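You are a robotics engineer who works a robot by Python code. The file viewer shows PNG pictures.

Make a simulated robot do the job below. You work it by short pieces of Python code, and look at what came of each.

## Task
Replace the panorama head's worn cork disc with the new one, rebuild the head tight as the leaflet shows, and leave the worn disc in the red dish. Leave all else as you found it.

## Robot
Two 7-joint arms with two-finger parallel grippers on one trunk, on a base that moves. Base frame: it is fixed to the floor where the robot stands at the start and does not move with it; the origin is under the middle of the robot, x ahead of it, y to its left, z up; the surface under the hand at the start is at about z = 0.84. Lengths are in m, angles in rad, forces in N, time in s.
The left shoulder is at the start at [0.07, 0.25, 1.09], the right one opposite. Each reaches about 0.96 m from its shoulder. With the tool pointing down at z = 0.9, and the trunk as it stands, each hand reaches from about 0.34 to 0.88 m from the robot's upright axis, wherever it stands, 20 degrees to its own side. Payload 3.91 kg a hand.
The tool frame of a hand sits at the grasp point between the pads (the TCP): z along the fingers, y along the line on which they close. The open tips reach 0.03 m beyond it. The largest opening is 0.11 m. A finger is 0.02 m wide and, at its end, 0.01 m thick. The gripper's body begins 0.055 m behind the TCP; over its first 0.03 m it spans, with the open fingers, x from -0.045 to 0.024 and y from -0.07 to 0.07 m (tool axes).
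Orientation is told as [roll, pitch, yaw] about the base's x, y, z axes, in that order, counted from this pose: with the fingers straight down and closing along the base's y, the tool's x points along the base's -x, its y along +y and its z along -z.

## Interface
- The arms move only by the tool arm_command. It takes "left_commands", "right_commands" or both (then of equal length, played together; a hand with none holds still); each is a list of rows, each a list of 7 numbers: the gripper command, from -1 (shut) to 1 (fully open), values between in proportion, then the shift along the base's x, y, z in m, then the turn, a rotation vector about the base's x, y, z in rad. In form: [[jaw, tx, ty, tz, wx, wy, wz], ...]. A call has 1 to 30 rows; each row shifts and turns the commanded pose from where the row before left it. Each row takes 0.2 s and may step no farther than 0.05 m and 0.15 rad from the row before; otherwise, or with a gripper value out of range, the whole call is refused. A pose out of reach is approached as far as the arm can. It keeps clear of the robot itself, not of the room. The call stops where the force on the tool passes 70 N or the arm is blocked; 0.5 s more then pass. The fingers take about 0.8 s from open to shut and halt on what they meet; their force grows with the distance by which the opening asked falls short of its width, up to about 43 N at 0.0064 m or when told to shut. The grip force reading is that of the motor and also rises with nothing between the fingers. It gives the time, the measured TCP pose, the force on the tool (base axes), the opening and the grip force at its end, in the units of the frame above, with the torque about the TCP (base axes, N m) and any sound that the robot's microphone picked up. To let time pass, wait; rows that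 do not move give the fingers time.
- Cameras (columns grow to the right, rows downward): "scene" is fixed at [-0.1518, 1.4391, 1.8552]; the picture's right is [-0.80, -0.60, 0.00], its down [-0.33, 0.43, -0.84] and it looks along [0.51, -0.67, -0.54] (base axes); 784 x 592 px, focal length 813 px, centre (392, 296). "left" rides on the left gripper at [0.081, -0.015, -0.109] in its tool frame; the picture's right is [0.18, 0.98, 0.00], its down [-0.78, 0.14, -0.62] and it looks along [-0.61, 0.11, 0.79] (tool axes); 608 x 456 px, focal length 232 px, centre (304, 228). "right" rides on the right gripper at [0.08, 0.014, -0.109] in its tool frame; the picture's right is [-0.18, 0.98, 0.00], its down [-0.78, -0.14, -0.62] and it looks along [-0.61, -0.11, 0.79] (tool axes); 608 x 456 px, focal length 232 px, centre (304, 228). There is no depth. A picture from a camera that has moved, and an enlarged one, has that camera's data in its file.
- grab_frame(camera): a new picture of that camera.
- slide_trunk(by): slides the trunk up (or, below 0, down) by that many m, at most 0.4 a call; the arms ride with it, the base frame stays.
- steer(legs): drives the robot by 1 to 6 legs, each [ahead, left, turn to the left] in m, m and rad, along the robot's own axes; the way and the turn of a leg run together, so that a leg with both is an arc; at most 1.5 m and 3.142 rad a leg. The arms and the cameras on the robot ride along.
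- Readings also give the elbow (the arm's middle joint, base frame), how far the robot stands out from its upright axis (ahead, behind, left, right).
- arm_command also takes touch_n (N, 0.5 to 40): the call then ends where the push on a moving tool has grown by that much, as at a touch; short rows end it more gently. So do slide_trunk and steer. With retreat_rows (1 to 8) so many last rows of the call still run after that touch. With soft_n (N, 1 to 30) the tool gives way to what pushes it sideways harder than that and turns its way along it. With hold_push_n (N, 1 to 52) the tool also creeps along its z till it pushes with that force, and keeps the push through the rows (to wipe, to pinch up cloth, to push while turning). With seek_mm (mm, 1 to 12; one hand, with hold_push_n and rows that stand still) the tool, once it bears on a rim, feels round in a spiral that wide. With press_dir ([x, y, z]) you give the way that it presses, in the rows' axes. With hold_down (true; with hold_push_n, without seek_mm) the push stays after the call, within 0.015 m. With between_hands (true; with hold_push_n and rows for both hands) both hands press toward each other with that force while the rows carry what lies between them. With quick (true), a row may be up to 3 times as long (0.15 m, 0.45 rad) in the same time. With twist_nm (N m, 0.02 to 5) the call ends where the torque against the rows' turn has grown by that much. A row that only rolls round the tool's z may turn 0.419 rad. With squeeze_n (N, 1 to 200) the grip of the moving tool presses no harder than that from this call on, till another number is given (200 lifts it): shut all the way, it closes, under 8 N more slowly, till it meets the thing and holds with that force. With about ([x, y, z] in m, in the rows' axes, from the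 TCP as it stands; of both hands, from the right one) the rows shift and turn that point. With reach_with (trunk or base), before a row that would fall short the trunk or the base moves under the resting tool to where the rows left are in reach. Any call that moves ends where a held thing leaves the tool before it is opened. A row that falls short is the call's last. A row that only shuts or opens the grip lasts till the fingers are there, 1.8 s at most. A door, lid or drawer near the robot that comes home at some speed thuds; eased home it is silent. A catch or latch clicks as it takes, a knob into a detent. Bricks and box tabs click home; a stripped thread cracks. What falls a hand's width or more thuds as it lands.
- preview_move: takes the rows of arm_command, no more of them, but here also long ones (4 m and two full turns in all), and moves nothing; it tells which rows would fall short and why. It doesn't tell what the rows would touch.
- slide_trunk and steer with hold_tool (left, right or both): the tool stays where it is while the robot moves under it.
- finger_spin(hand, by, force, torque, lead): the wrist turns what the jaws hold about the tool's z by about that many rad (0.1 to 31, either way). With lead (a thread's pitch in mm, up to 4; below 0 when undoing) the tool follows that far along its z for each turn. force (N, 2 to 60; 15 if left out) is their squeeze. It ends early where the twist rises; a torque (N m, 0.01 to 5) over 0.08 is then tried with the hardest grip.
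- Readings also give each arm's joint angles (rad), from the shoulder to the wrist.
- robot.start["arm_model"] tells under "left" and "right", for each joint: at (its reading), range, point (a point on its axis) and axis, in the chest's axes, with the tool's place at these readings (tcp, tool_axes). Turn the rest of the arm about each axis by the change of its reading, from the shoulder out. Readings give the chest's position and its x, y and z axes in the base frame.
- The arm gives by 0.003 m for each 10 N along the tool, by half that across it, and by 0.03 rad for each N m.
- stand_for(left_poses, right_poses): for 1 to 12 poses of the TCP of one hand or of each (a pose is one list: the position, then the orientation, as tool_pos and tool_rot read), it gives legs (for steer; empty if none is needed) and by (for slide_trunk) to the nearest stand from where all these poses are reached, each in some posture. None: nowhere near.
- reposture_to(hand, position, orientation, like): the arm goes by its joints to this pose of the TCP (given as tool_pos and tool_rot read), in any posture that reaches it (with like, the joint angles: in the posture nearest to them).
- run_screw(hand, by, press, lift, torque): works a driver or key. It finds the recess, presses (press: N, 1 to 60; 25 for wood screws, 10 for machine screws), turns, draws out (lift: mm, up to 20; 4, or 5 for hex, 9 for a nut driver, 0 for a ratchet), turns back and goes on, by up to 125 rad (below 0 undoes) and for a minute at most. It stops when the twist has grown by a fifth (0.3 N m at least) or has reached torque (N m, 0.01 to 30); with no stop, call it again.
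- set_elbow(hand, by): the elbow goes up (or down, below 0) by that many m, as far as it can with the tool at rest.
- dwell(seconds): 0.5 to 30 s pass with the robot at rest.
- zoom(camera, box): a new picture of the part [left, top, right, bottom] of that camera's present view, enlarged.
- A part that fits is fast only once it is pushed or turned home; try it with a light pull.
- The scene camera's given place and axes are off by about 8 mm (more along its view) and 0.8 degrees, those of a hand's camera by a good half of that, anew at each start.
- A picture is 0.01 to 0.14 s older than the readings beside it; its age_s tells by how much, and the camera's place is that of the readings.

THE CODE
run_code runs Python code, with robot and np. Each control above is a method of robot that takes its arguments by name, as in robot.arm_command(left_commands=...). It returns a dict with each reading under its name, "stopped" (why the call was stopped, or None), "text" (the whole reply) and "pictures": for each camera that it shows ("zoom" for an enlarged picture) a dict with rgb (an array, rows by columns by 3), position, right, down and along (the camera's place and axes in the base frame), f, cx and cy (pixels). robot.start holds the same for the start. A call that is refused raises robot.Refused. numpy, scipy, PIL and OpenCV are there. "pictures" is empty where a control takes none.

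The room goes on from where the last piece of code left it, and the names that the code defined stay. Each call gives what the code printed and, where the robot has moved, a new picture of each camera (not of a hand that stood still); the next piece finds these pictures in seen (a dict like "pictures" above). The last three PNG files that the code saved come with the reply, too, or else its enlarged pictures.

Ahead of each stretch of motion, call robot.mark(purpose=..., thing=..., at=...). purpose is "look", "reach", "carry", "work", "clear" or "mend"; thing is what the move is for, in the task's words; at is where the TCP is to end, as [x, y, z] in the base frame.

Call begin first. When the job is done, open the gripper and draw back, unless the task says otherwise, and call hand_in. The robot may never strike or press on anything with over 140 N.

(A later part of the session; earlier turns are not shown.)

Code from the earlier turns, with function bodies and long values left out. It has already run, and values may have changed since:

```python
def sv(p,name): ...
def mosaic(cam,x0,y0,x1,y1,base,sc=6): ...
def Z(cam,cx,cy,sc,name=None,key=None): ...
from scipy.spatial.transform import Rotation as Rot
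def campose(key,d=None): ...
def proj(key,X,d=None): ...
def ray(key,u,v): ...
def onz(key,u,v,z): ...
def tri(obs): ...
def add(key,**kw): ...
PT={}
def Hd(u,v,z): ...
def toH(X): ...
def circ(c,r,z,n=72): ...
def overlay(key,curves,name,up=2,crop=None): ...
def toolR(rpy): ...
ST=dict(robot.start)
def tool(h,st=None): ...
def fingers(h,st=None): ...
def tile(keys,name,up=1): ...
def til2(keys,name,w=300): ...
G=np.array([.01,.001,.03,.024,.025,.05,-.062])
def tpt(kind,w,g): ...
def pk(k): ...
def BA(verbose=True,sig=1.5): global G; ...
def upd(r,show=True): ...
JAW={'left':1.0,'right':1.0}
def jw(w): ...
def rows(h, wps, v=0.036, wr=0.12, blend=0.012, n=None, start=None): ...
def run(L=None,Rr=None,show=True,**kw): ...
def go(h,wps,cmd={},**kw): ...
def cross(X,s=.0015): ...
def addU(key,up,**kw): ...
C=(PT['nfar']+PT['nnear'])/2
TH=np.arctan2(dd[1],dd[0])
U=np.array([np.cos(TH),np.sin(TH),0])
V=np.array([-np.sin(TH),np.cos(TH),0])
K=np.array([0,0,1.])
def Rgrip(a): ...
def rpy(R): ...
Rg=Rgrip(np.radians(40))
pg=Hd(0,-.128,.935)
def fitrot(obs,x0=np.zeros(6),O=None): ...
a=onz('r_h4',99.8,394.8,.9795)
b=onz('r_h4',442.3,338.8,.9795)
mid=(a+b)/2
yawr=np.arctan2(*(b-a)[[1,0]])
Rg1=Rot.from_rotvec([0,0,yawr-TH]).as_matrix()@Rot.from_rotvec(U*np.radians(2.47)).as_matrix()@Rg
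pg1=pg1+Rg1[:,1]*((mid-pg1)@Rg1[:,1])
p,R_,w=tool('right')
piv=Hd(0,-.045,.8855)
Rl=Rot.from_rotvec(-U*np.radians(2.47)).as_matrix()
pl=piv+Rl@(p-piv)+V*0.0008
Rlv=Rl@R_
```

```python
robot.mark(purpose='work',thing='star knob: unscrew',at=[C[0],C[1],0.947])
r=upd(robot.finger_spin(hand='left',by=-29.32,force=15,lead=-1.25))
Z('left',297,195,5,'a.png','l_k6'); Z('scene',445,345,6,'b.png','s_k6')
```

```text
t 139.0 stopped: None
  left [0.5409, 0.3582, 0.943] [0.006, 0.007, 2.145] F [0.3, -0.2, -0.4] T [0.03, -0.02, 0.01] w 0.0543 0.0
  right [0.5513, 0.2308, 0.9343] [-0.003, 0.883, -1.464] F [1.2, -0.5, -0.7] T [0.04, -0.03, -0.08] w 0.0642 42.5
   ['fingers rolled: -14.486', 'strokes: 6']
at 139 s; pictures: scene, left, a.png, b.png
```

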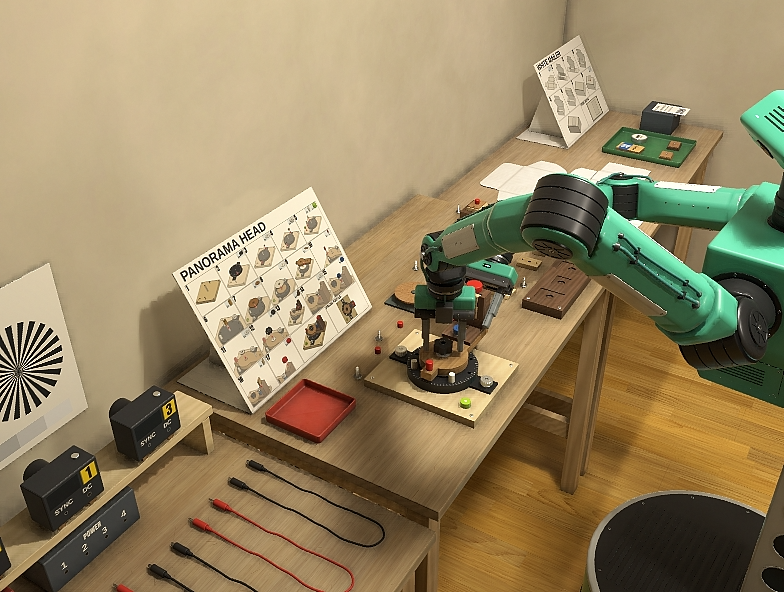

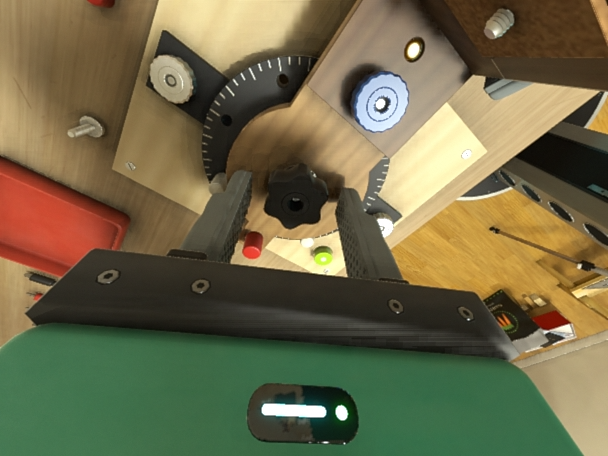

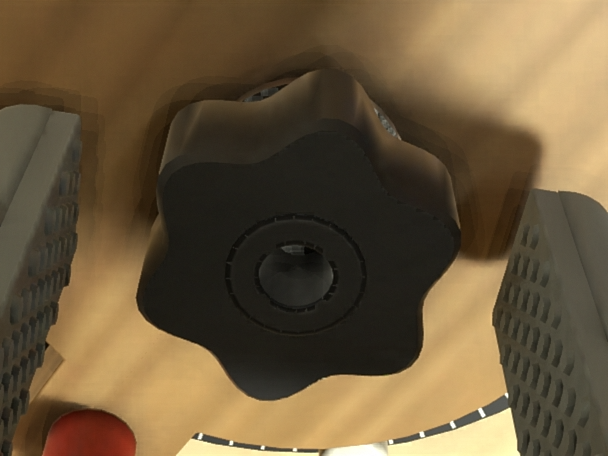

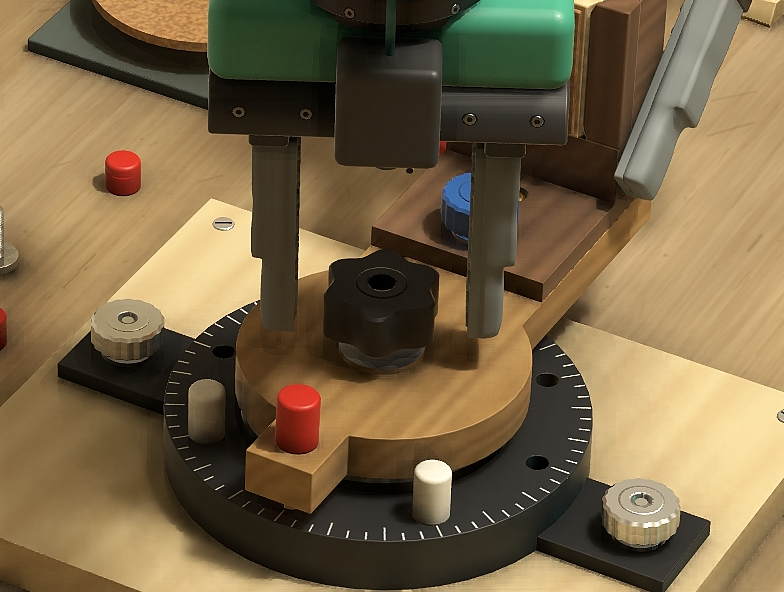

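```python
print(r['text'])
Z('left',290,150,1.6,None,'l_h6')
cv=[]
for n in ['nnear','nfar','green','sNL','sNR','sFR','sFL','hnear','hfar']: cv+=cross(PT[n])
overlay('l_h6',cv,'a.png')
print(tri([('l_k6',296,274),('s_k6',382,282)]))
t6=tool('left')
for i,uv in [(3,(238,112)),(2,(306,114)),(1,(470,120)),(0,(538,121))]: print(i,proj('s_k6',t6[0]+t6[1]@(tpt(('sc',i),0,G)*[-1,1,1])),uv)
```

```text
time: 139.0
left_tool_pos: [0.5409, 0.3582, 0.943]
left_tool_rot: [0.006, 0.007, 2.145]
left_force: [0.3, -0.2, -0.4]
left_mean force: [-0.41, -0.61, 0.05]
left_wrist_torque: [0.03, -0.02, 0.01]
left_grip_width: 0.0543
left_gripper_force: 0.0
left_joint angles: [-0.571, 2.473, 0.264, 1.904, 2.232, -0.944, 2.651]
left_elbow: [0.2562, 0.4945, 1.3435]
right_tool_pos: [0.5513, 0.2308, 0.9343]
right_tool_rot: [-0.003, 0.883, -1.464]
right_force: [1.2, -0.5, -0.7]
right_mean force: [0.54, -0.39, -0.07]
right_wrist_torque: [0.04, -0.03, -0.08]
right_grip_width: 0.0642
right_gripper_force: 42.5
right_joint angles: [1.379, 0.103, -1.4, 1.482, -1.443, 0.873, -0.435]
right_elbow: [0.4654, -0.2692, 1.0143]
trunk travel left (down, up): [-0.521, 0.419]
robot x, y, heading: [-0.0003, 0.0007, 0.002]
stands out: [0.621, 0.29, 0.58, 0.338]
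chest position: [0.0057, 0.0008, 1.0847]
chest axes: [[1.0, 0.0, -0.0041], [0.0, 1.0, -0.0014], [0.0041, 0.0014, 1.0]]
fingers rolled: -14.486
strokes: 6
[0.53941091 0.35855553 0.9288503 ]
3 [533.33852575 123.98278871] (238, 112)
2 [465.3014801  122.22200154] (306, 114)
1 [300.25078497 117.95051762] (470, 120)
0 [232.63131633 116.20053727] (538, 121)
at 139 s; pictures: a.png
```

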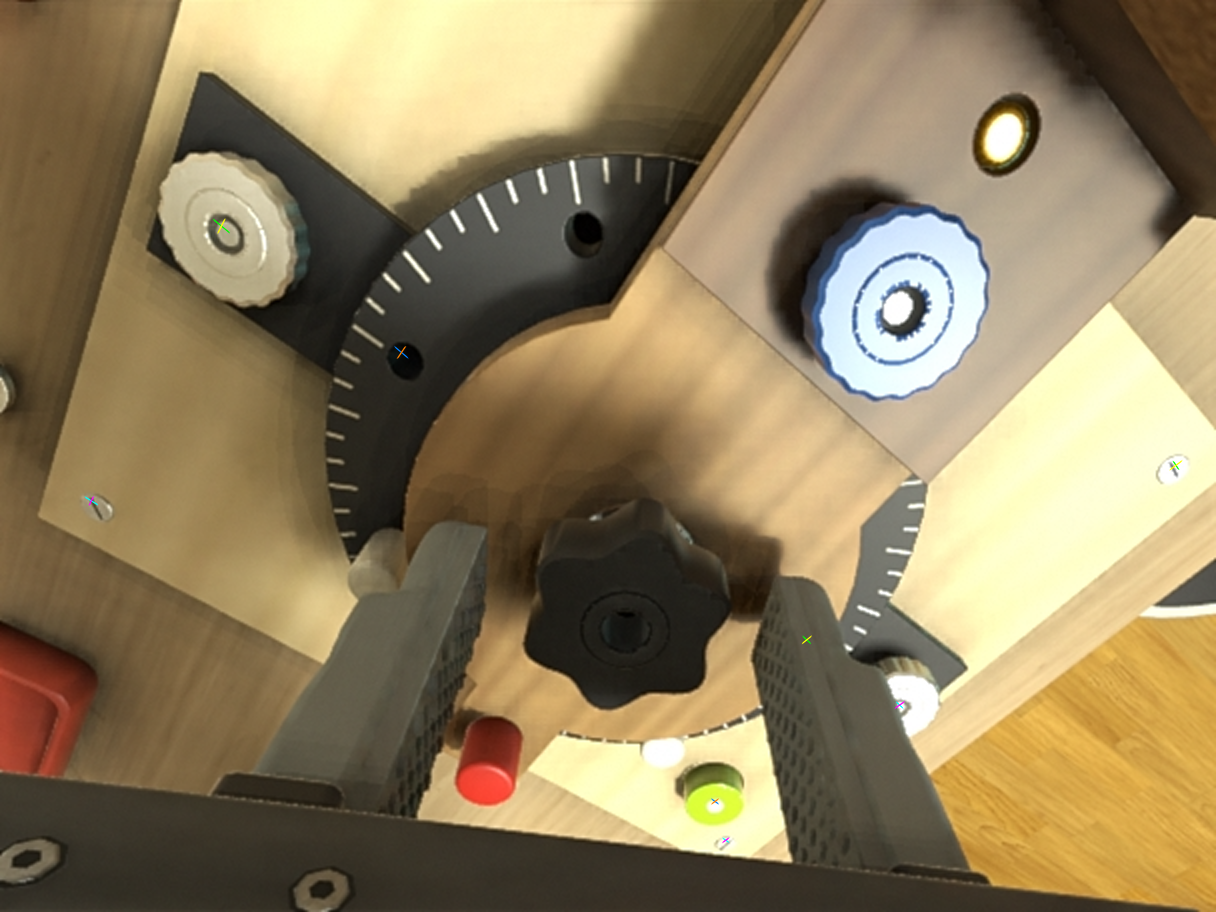

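```python
addU('l_h6',2,nfar=(226,232),hfar=(405,361),sFL=(97,507),sNR=(1173,469),green=(715,806),sNL=(724,843),nnear=(901,708))
robot.mark(purpose='work',thing='star knob: unscrew',at=[C[0],C[1],0.947])
r=upd(robot.finger_spin(hand='left',by=-31,force=15,lead=-1.25))
Z('left',297,195,5,'a.png','l_k7'); Z('scene',445,345,6,'b.png','s_k7')
```

```text
t 156.4 stopped: it has come off its thread and is still held
  left [0.5398, 0.3576, 0.9487] [0.001, 0.012, 2.149] F [0.2, 0.4, -0.4] T [0.01, -0.01, 0.01] w 0.0351 12.6
  right [0.5513, 0.2309, 0.9343] [-0.003, 0.883, -1.464] F [0.3, -1.1, -0.2] T [0.07, -0.03, -0.04] w 0.0642 42.4
   ['fingers rolled: -3.142', 'strokes: 2', 'stopped: it has come off its thread and is still held']
at 156 s; pictures: scene, left, a.png, b.png
```

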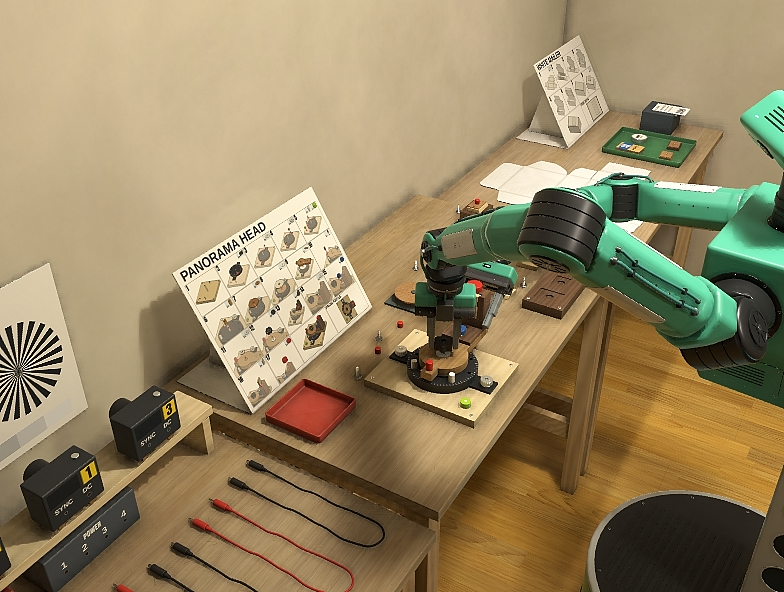

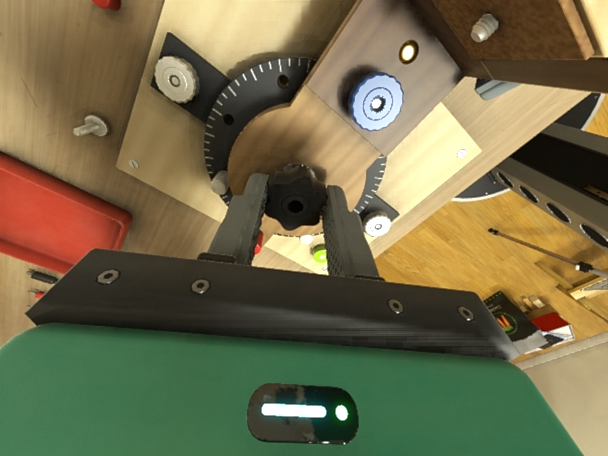

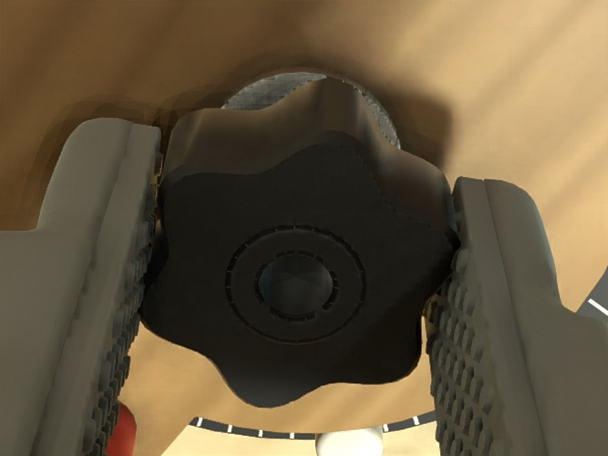

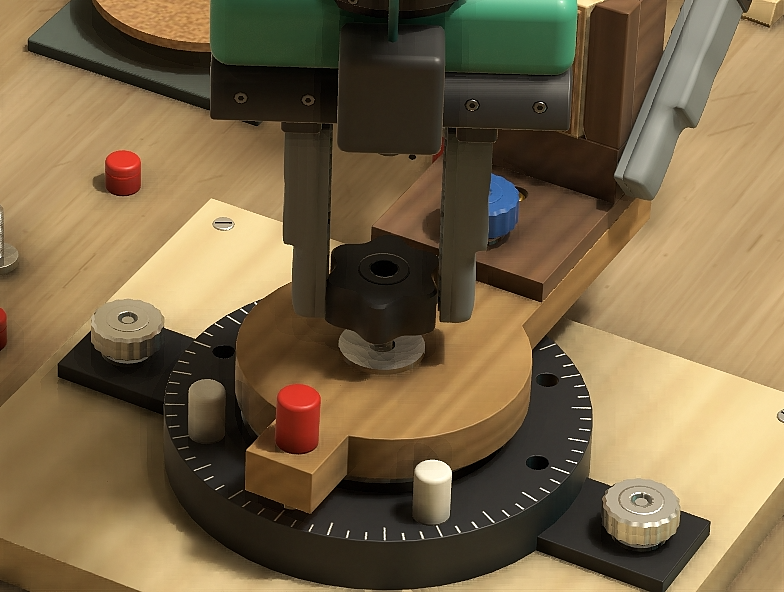

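```python
KOFF=dict(pos=ST['left_tool_pos'],rot=ST['left_tool_rot'])
print('dish',[onz('s_dish',*uv,.860).round(3) for uv in [(355,108),(667,230),(447,459),(122,312)]])
print('leaflet foot',[onz('s_0',*uv,.840).round(3) for uv in [(251,413),(372,307)]],'table',[onz('s_0',*uv,.840).round(3) for uv in [(440,516),(213,412),(560,345)]])
print('screws',[onz('s_board',*uv,.843).round(3) for uv in [(25,300),(115,143)]])
KP=np.array([0.525,0.515])
p,_,_=tool('left')
jk=jw(0.0351-0.002); print(jk)
rw=rows('left',[([p[0],p[1],.985],None,None),([KP[0]+.003,KP[1]-.02,.975],[0,0,1.75],None),([KP[0],KP[1],.92],[0,0,1.67],None),([KP[0],KP[1],.882],None,None)],v=.03)
print(len(rw),robot.preview_move(left_commands=rw)['text']); print(np.cumsum(np.array(rw)[:,1:4],0).round(3)+p)
```

```text
dish [array([0.744, 0.538, 0.86 ]), array([0.624, 0.526, 0.86 ]), array([0.61 , 0.647, 0.86 ]), array([0.735, 0.656, 0.86 ])]
leaflet foot [array([0.773, 0.657, 0.84 ]), array([0.812, 0.236, 0.84 ])] table [array([0.345, 0.656, 0.84 ]), array([0.833, 0.697, 0.84 ]), array([0.403, 0.118, 0.84 ])]
screws [array([0.679, 0.453, 0.843]), array([0.722, 0.327, 0.843])]
-0.3981818181818182
12 every row is in reach
[[0.5398 0.3576 0.9547]
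 [0.5398 0.3586 0.9717]
 [0.5388 0.3726 0.9837]
 [0.5358 0.4006 0.9817]
 [0.5338 0.4286 0.9797]
 [0.5318 0.4566 0.9777]
 [0.5288 0.4836 0.9747]
 [0.5268 0.5006 0.9577]
 [0.5258 0.5106 0.9317]
 [0.5248 0.5146 0.9057]
 [0.5248 0.5146 0.8877]
 [0.5248 0.5146 0.8817]]
at 156 s; pictures: scene
```

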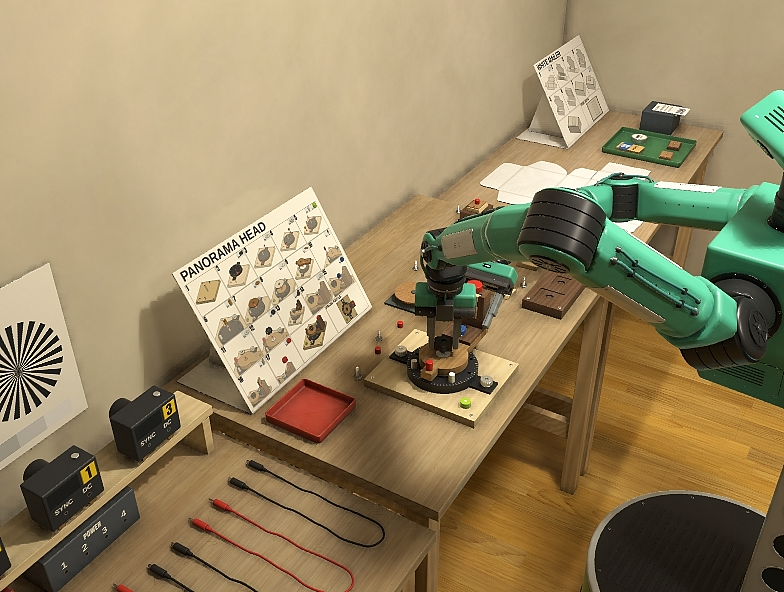

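```python
KP=np.array([0.545,0.515])
robot.mark(purpose='carry',thing='star knob: set it on the table',at=[KP[0],KP[1],.8745])
r=go('left',[([p[0],p[1],.985],None,-1),([KP[0],KP[1]-.02,.975],[0,0,1.75],None),([KP[0],KP[1],.92],[0,0,1.67],None),([KP[0],KP[1],.882],None,None)],v=.028)
r=run([[-1,0,0,-.002,0,0,0]]*6,touch_n=2.5)
Z('scene',445,345,6,'a.png','s_k8'); Z('right',300,85,5,'b.png','r_k8')
```

```text
t 159.9 stopped: None
  left [0.5451, 0.5153, 0.8833] [-0.003, -0.002, 1.674] F [-0.6, -0.5, -0.2] T [0.0, -0.01, 0.01] w 0.0348 41.0
  right [0.5513, 0.2309, 0.9343] [-0.003, 0.883, -1.464] F [0.4, 0.0, -0.7] T [0.05, -0.04, -0.08] w 0.0642 42.9
   ["left joints allow a turn about the tool's z of: [5.061, -1.396]"]
t 161.5 stopped: stopped in row 6 (left hand): the force on the tool changed by as much as was asked; the commanded pose now lies on the row's line, as far along as the tool got
  left [0.546, 0.5148, 0.8767] [-0.003, -0.002, 1.674] F [0.9, -0.9, 0.7] T [0.0, -0.02, 0.03] w 0.0348 40.6
  right [0.5513, 0.2309, 0.9342] [-0.003, 0.883, -1.464] F [0.1, -0.3, 0.0] T [0.09, -0.04, -0.07] w 0.0642 42.9
   ["left joints allow a turn about the tool's z of: [5.061, -1.396]", "stopped in row 6 (left hand): the force on the tool changed by as much as was asked; the commanded pose now lies on the row's line, as far along as the tool got"]
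at 162 s; pictures: scene, left, a.png, b.png
```

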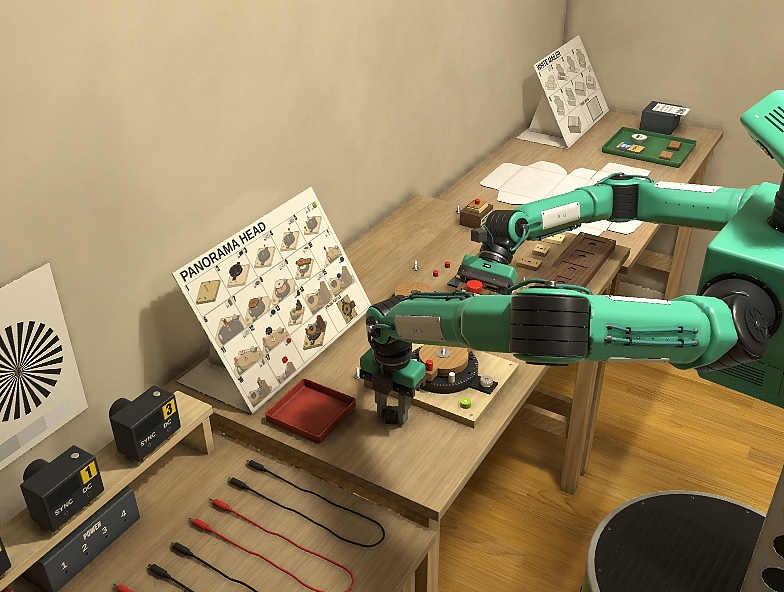

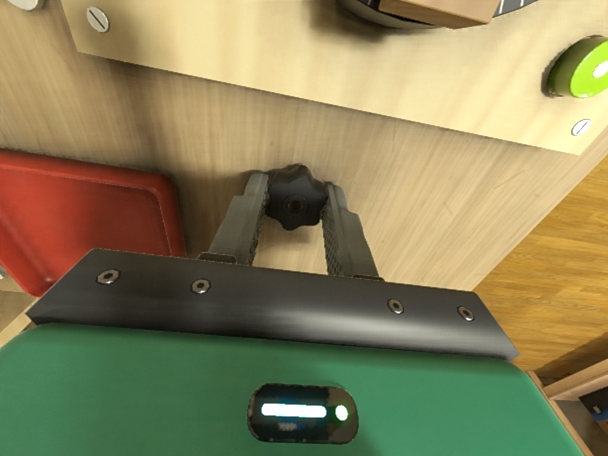

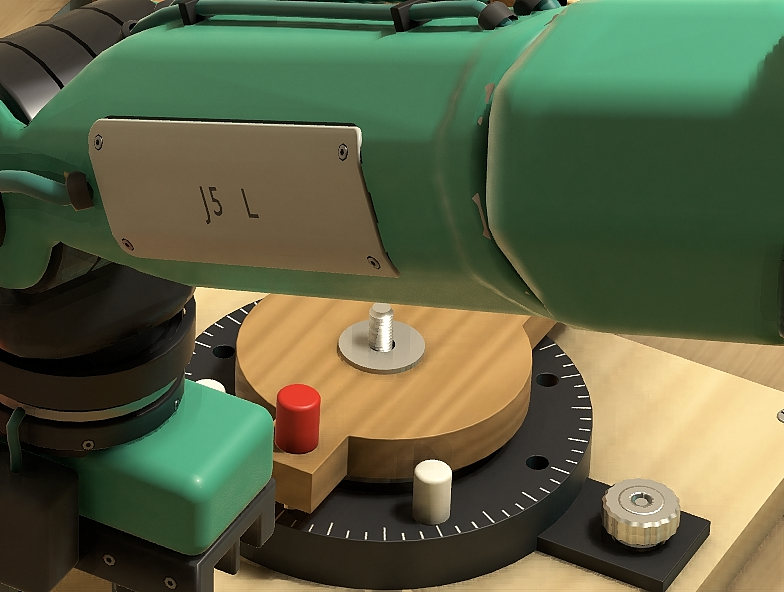

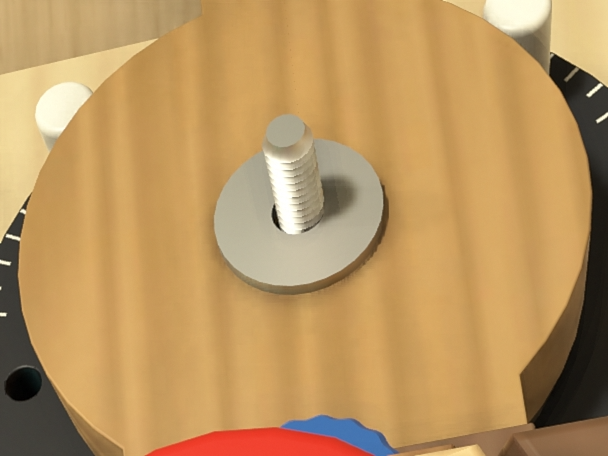

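```python
Z('scene',393,410,6,'a.png','s_kp'); Z('left',297,195,4,'b.png','l_kp')
print('stud top',tri([('r_k8',286,131),('s_k8',381,305)]))
print('washer',tri([('r_k8',298,213),('s_k8',382,345)]))
overlay('r_k8',[circ(C,.014,.9036),circ(C,.004,.9036),circ(C,.0028,.920),circ(C,.048,.9012)],'c.png')
```

```text
stud top [0.54068583 0.35793821 0.91909596]
washer [0.53983397 0.35818375 0.90362819]
at 162 s; pictures: a.png, b.png, c.png
```

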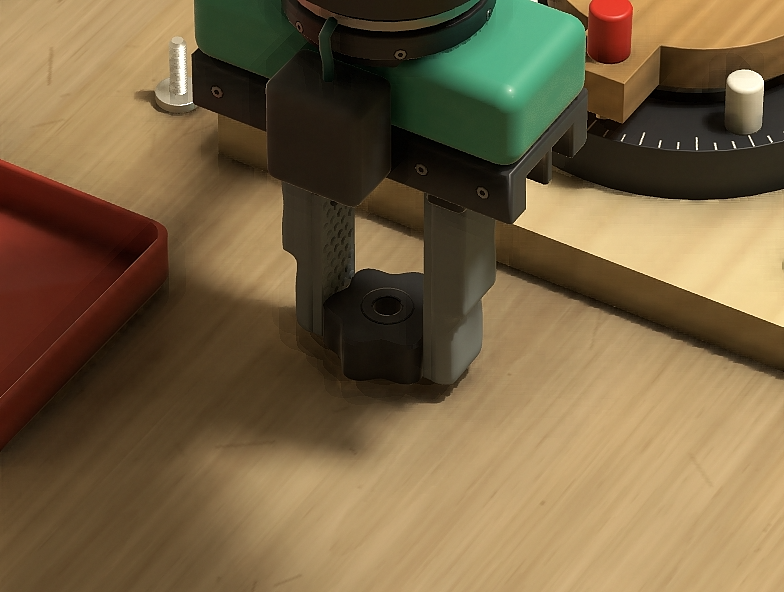

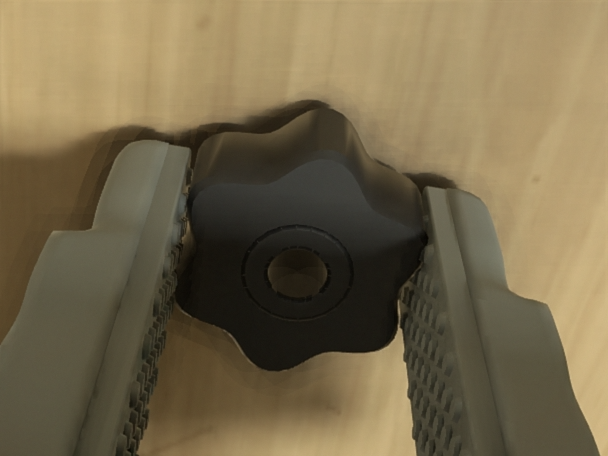

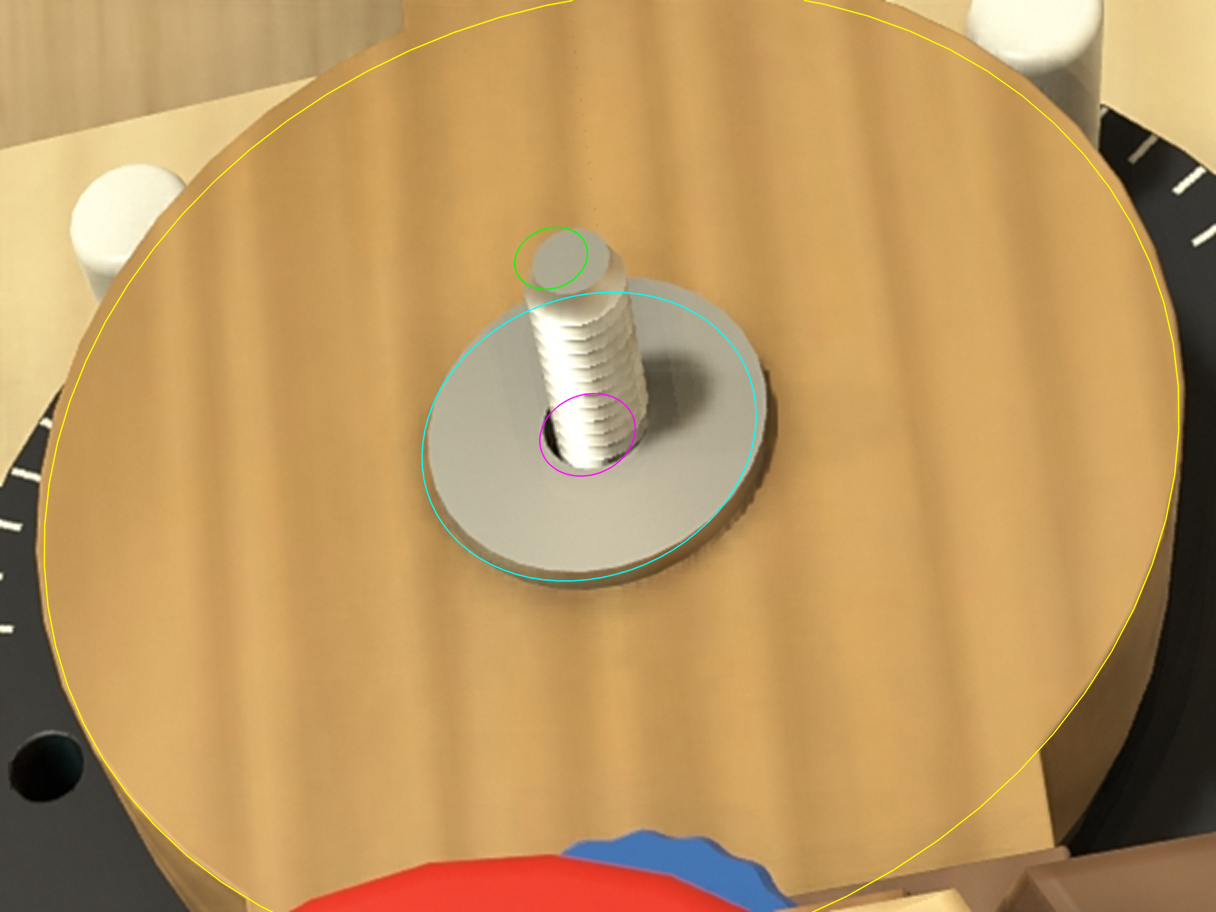

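```python
print('knob top',tri([('s_kp',387,303),('l_kp',298,273)]), 'TCP',ST['left_tool_pos'])
print('earlier',tri([('s_k7',384,269),('l_k7',296,284)]),KOFF)
# table height from the board's lower corner and the mat's foot
for top,bot,k,z0 in [((515,490),(514,520),'s_board',.8585),((53,317),(54,346),'s_board',.8585)]:
    a=onz(k,*top,z0); c,d=ray(k,*bot); t=np.linalg.lstsq(d[:2,None],a[:2]-c[:2],rcond=None)[0][0]; print(a,(c+t*d))
r=upd(robot.dwell(seconds=0.5))
print(r['text'].split('\n')[3:6])
```

```text
knob top [0.54583203 0.51642512 0.86278756] TCP [0.546, 0.5148, 0.8767]
earlier [0.53856725 0.35893415 0.93456393] {'pos': [0.5398, 0.3576, 0.9487], 'rot': [0.001, 0.012, 2.149]}
[0.41102211 0.44619159 0.8585    ] [0.41071149 0.44601528 0.84128823]
[0.64755816 0.47052441 0.8585    ] [0.64755252 0.47051974 0.84128404]
t 162.0 stopped: None
  left [0.546, 0.5148, 0.8767] [-0.003, -0.002, 1.674] F [0.3, 0.5, 0.7] T [0.0, -0.01, -0.02] w 0.0348 40.4
  right [0.5513, 0.2309, 0.9342] [-0.003, 0.883, -1.464] F [1.2, -0.2, 0.1] T [0.03, -0.01, -0.1] w 0.0642 42.8
['left_force: [0.3, 0.5, 0.7]', 'left_mean force: [0.6, 0.14, 0.62]', 'left_wrist_torque: [0.0, -0.01, -0.02]']
at 162 s; pictures: scene
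```

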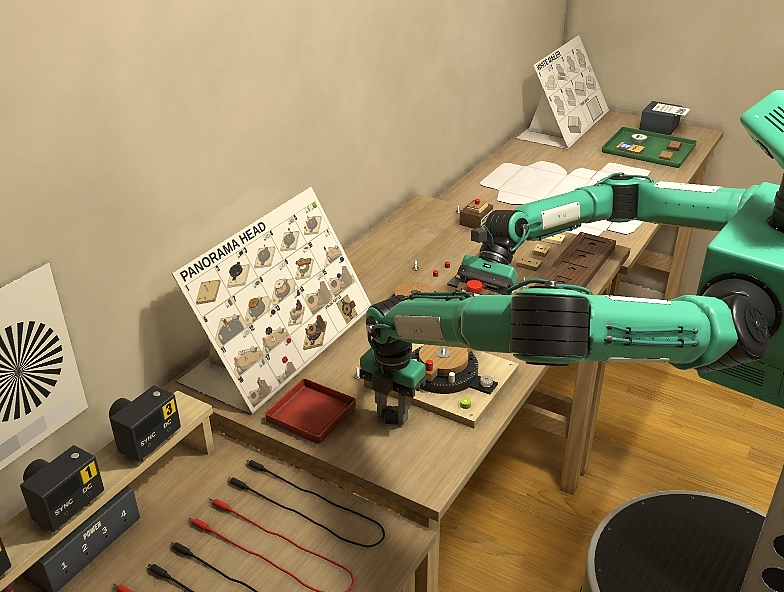

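```python
KSET=dict(pos=ST['left_tool_pos'],rot=ST['left_tool_rot'])
RSEAT=dict(pos=ST['right_tool_pos'],rot=ST['right_tool_rot'])
Z('right',315,130,2.2,None,'r_seat'); Z('right',210,125,6,None,'r_seatN'); Z('right',410,90,6,None,'r_seatF'); Z('right',300,150,3,None,'r_seatU')
robot.mark(purpose='clear',thing='star knob',at=[KP[0],KP[1],.8767])
r=run([[jw(.05),0,0,0,0,0,0]],show=False)
robot.mark(purpose='carry',thing='rotor: lift it off the bush',at=list(np.array(RSEAT['pos'])+[0,0,.04]))
dz=[.002,.003,.004,.005,.005,.005,.005,.005,.004,.003]
r=run([[jw(.05+.003*i),0,0,d,0,0,0] for i,d in enumerate(dz)],[[-1,0,0,d,0,0,0] for d in dz],touch_n=10)
Z('scene',445,345,6,'a.png','s_k9'); Z('right',300,95,4,'b.png','r_k9')
```

```text
t 165.0 stopped: None
  left [0.5451, 0.5156, 0.9164] [-0.001, 0.003, 1.667] F [0.8, 0.0, -0.1] T [-0.02, -0.01, 0.02] w 0.0774 0.1
  right [0.5495, 0.2295, 0.9747] [-0.003, 0.879, -1.463] F [0.9, -0.4, -3.1] T [-0.2, -0.01, 0.01] w 0.0642 42.7
   ["left joints allow a turn about the tool's z of: [4.887, -1.396]", "right joints allow a turn about the tool's z of: [4.887, -2.443]"]
at 165 s; pictures: scene, right, left, a.png, b.png
```

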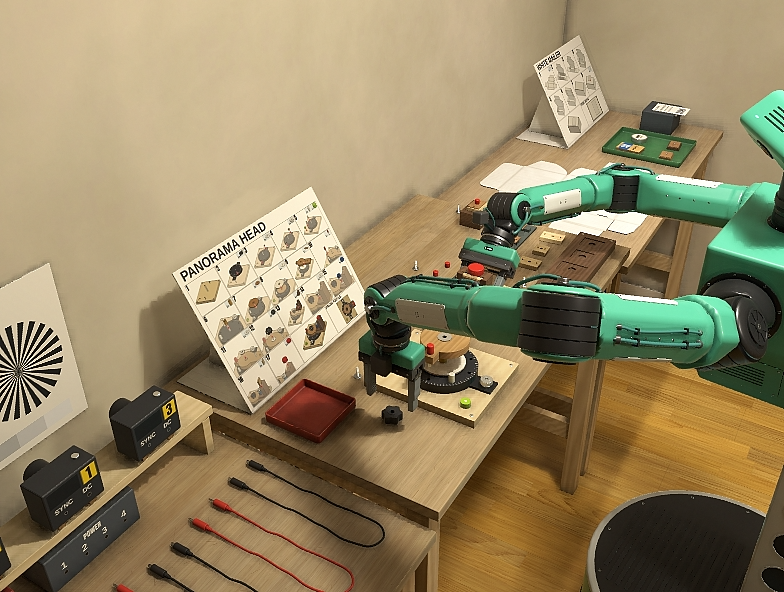

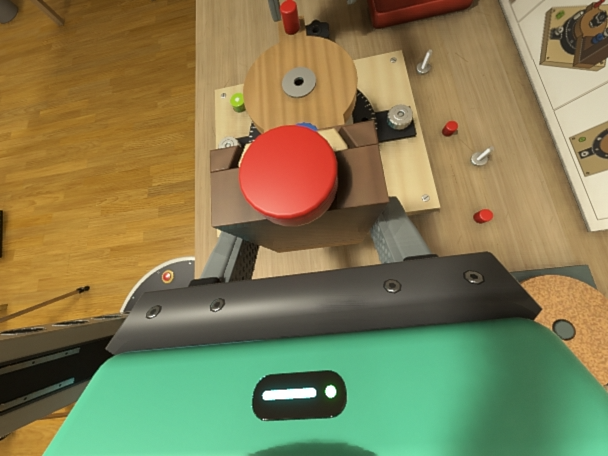

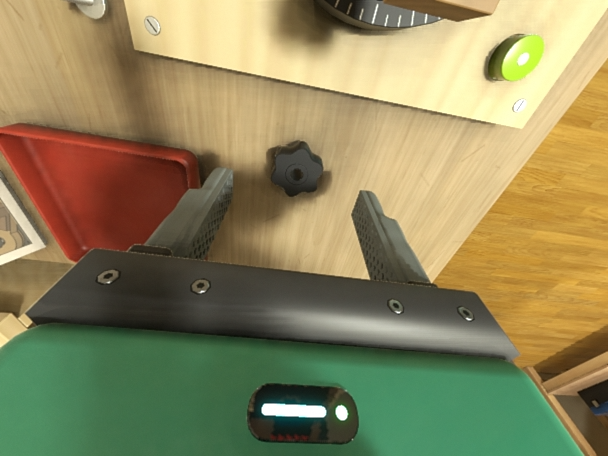

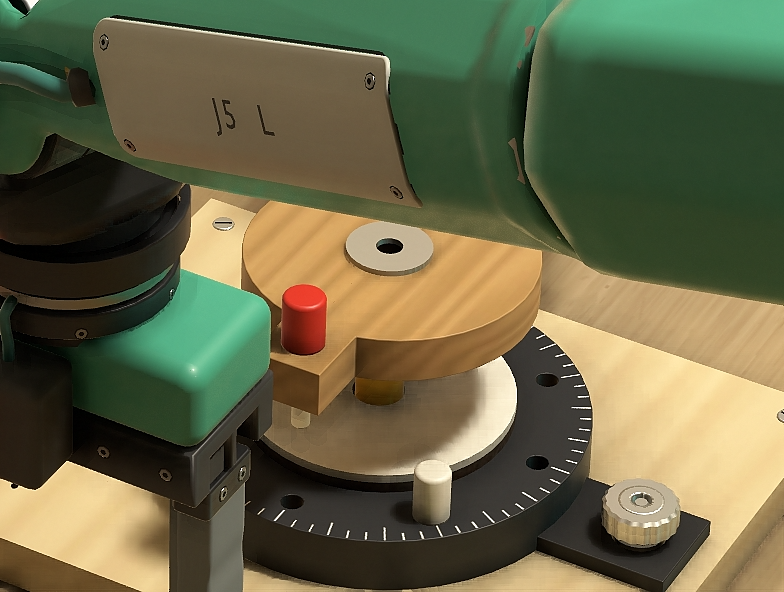

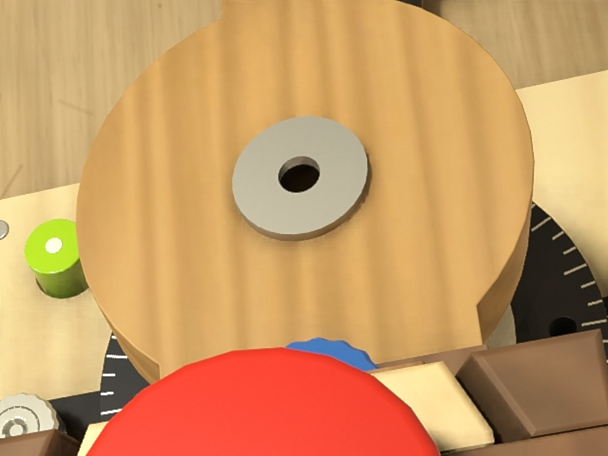

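```python
Z('right',298,82,6,None,'r_w9')
pr,Rr_,_=tool('right'); pl_,_,_=tool('left')
PARK=np.array([0.53,-0.03,1.008])
Rw=rows('right',[([pr[0],pr[1],1.012],RSEAT['rot'],-1),(PARK,None,None)],v=.026,blend=.008)
YW=TH+np.pi/2
Lw=rows('left',[([pl_[0],pl_[1]-.01,.975],None,jw(.09)),([C[0],C[1],.975],[0,0,YW],jw(.104)),([C[0],C[1],.955],None,None)],v=.026,blend=.008)
idle=len(Rw)+2-len(Lw)
Lw=[[JAW['left'],0,0,0,0,0,0]]*idle+Lw; Rw=Rw+[[-1,0,0,0,0,0,0]]*2
print(len(Rw),idle,robot.preview_move(left_commands=Lw,right_commands=Rw)['text'])
a=np.cumsum(np.array(Lw)[:,1:4],0)+pl_; b=np.cumsum(np.array(Rw)[:,1:4],0)+pr
print(np.c_[a,b,a[:,1]-.1-(b[:,1]+.2)].round(3))
```

```text
17 5 every row is in reach
[[ 0.545  0.516  0.916  0.55   0.23   0.979 -0.014]
 [ 0.545  0.516  0.916  0.549  0.229  0.991 -0.014]
 [ 0.545  0.516  0.916  0.549  0.226  1.009 -0.011]
 [ 0.545  0.516  0.916  0.548  0.205  1.012  0.011]
 [ 0.545  0.516  0.916  0.546  0.18   1.011  0.036]
 [ 0.545  0.515  0.921  0.544  0.155  1.011  0.06 ]
 [ 0.545  0.512  0.936  0.542  0.131  1.01   0.082]
 [ 0.545  0.508  0.958  0.54   0.106  1.01   0.103]
 [ 0.545  0.498  0.974  0.538  0.081  1.01   0.117]
 [ 0.544  0.475  0.975  0.536  0.056  1.009  0.119]
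 [ 0.543  0.451  0.975  0.535  0.032  1.009  0.12 ]
 [ 0.542  0.428  0.975  0.533  0.007  1.009  0.121]
 [ 0.541  0.404  0.975  0.531 -0.014  1.008  0.118]
 [ 0.541  0.381  0.975  0.53  -0.026  1.008  0.106]
 [ 0.54   0.361  0.972  0.53  -0.03   1.008  0.091]
 [ 0.54   0.358  0.96   0.53  -0.03   1.008  0.088]
 [ 0.54   0.358  0.955  0.53  -0.03   1.008  0.088]]
at 165 s; pictures: scene, 101_zoom.png
```

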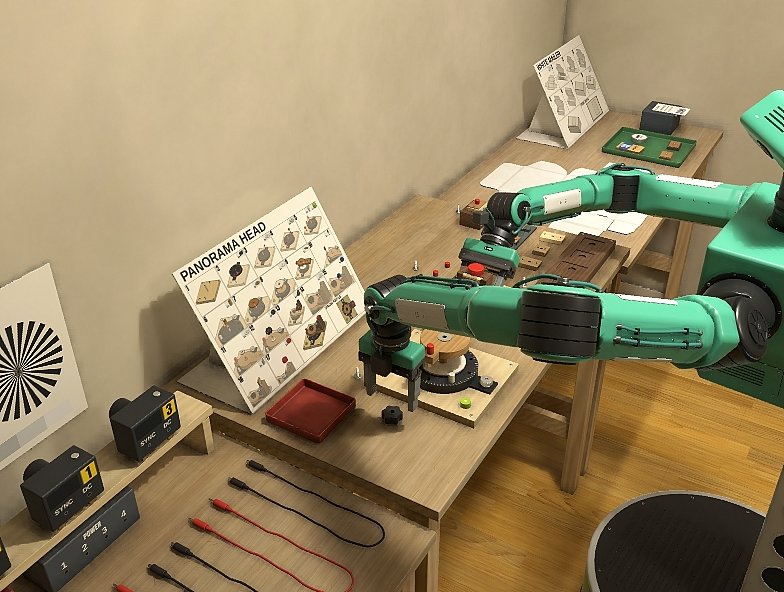

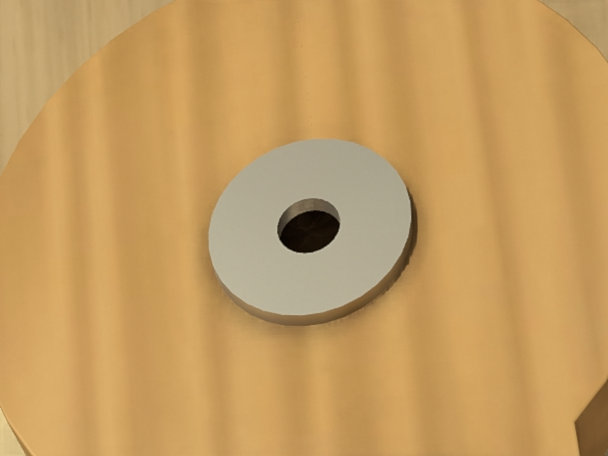

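```python
Lw=rows('left',[([pl_[0],pl_[1]-.005,.975],None,jw(.09)),([C[0],C[1],.975],[0,0,YW],jw(.104)),([C[0],C[1],.955],None,None)],v=.026,blend=.008,n=len(Rw))
a=np.cumsum(np.array(Lw)[:,1:4],0)+pl_
print(np.c_[a[:,2]-b[:,2],a[:,1]-.1-(b[:,1]+.2)].round(3).T)
robot.mark(purpose='carry',thing='rotor: hold it aside, left hand to the white disc',at=list(PARK))
r=run(Lw,Rw)
Z('scene',445,345,6,'a.png','s_k10'); Z('left',297,150,2,'b.png','l_h10'); Z('right',298,82,6,'c.png','r_w10')
```

```text
[[-0.06  -0.065 -0.07  -0.056 -0.041 -0.036 -0.035 -0.035 -0.035 -0.034
  -0.034 -0.034 -0.033 -0.035 -0.043 -0.051 -0.053]
 [-0.014 -0.015 -0.013  0.008  0.029  0.041  0.049  0.056  0.064  0.072
   0.079  0.087  0.091  0.089  0.088  0.088  0.088]]
t 169.5 stopped: None
  left [0.5417, 0.3578, 0.9571] [0.001, -0.002, 1.671] F [0.4, 0.9, 0.0] T [0.0, 0.0, -0.03] w 0.104 0.1
  right [0.5304, -0.0299, 1.0079] [-0.002, 0.883, -1.461] F [0.7, -0.9, -3.6] T [-0.18, -0.04, 0.0] w 0.0642 42.6
   ["left joints allow a turn about the tool's z of: [5.411, -0.873]", "right joints allow a turn about the tool's z of: [4.712, -2.443]"]
at 170 s; pictures: scene, right, left, a.png, b.png, c.png
```

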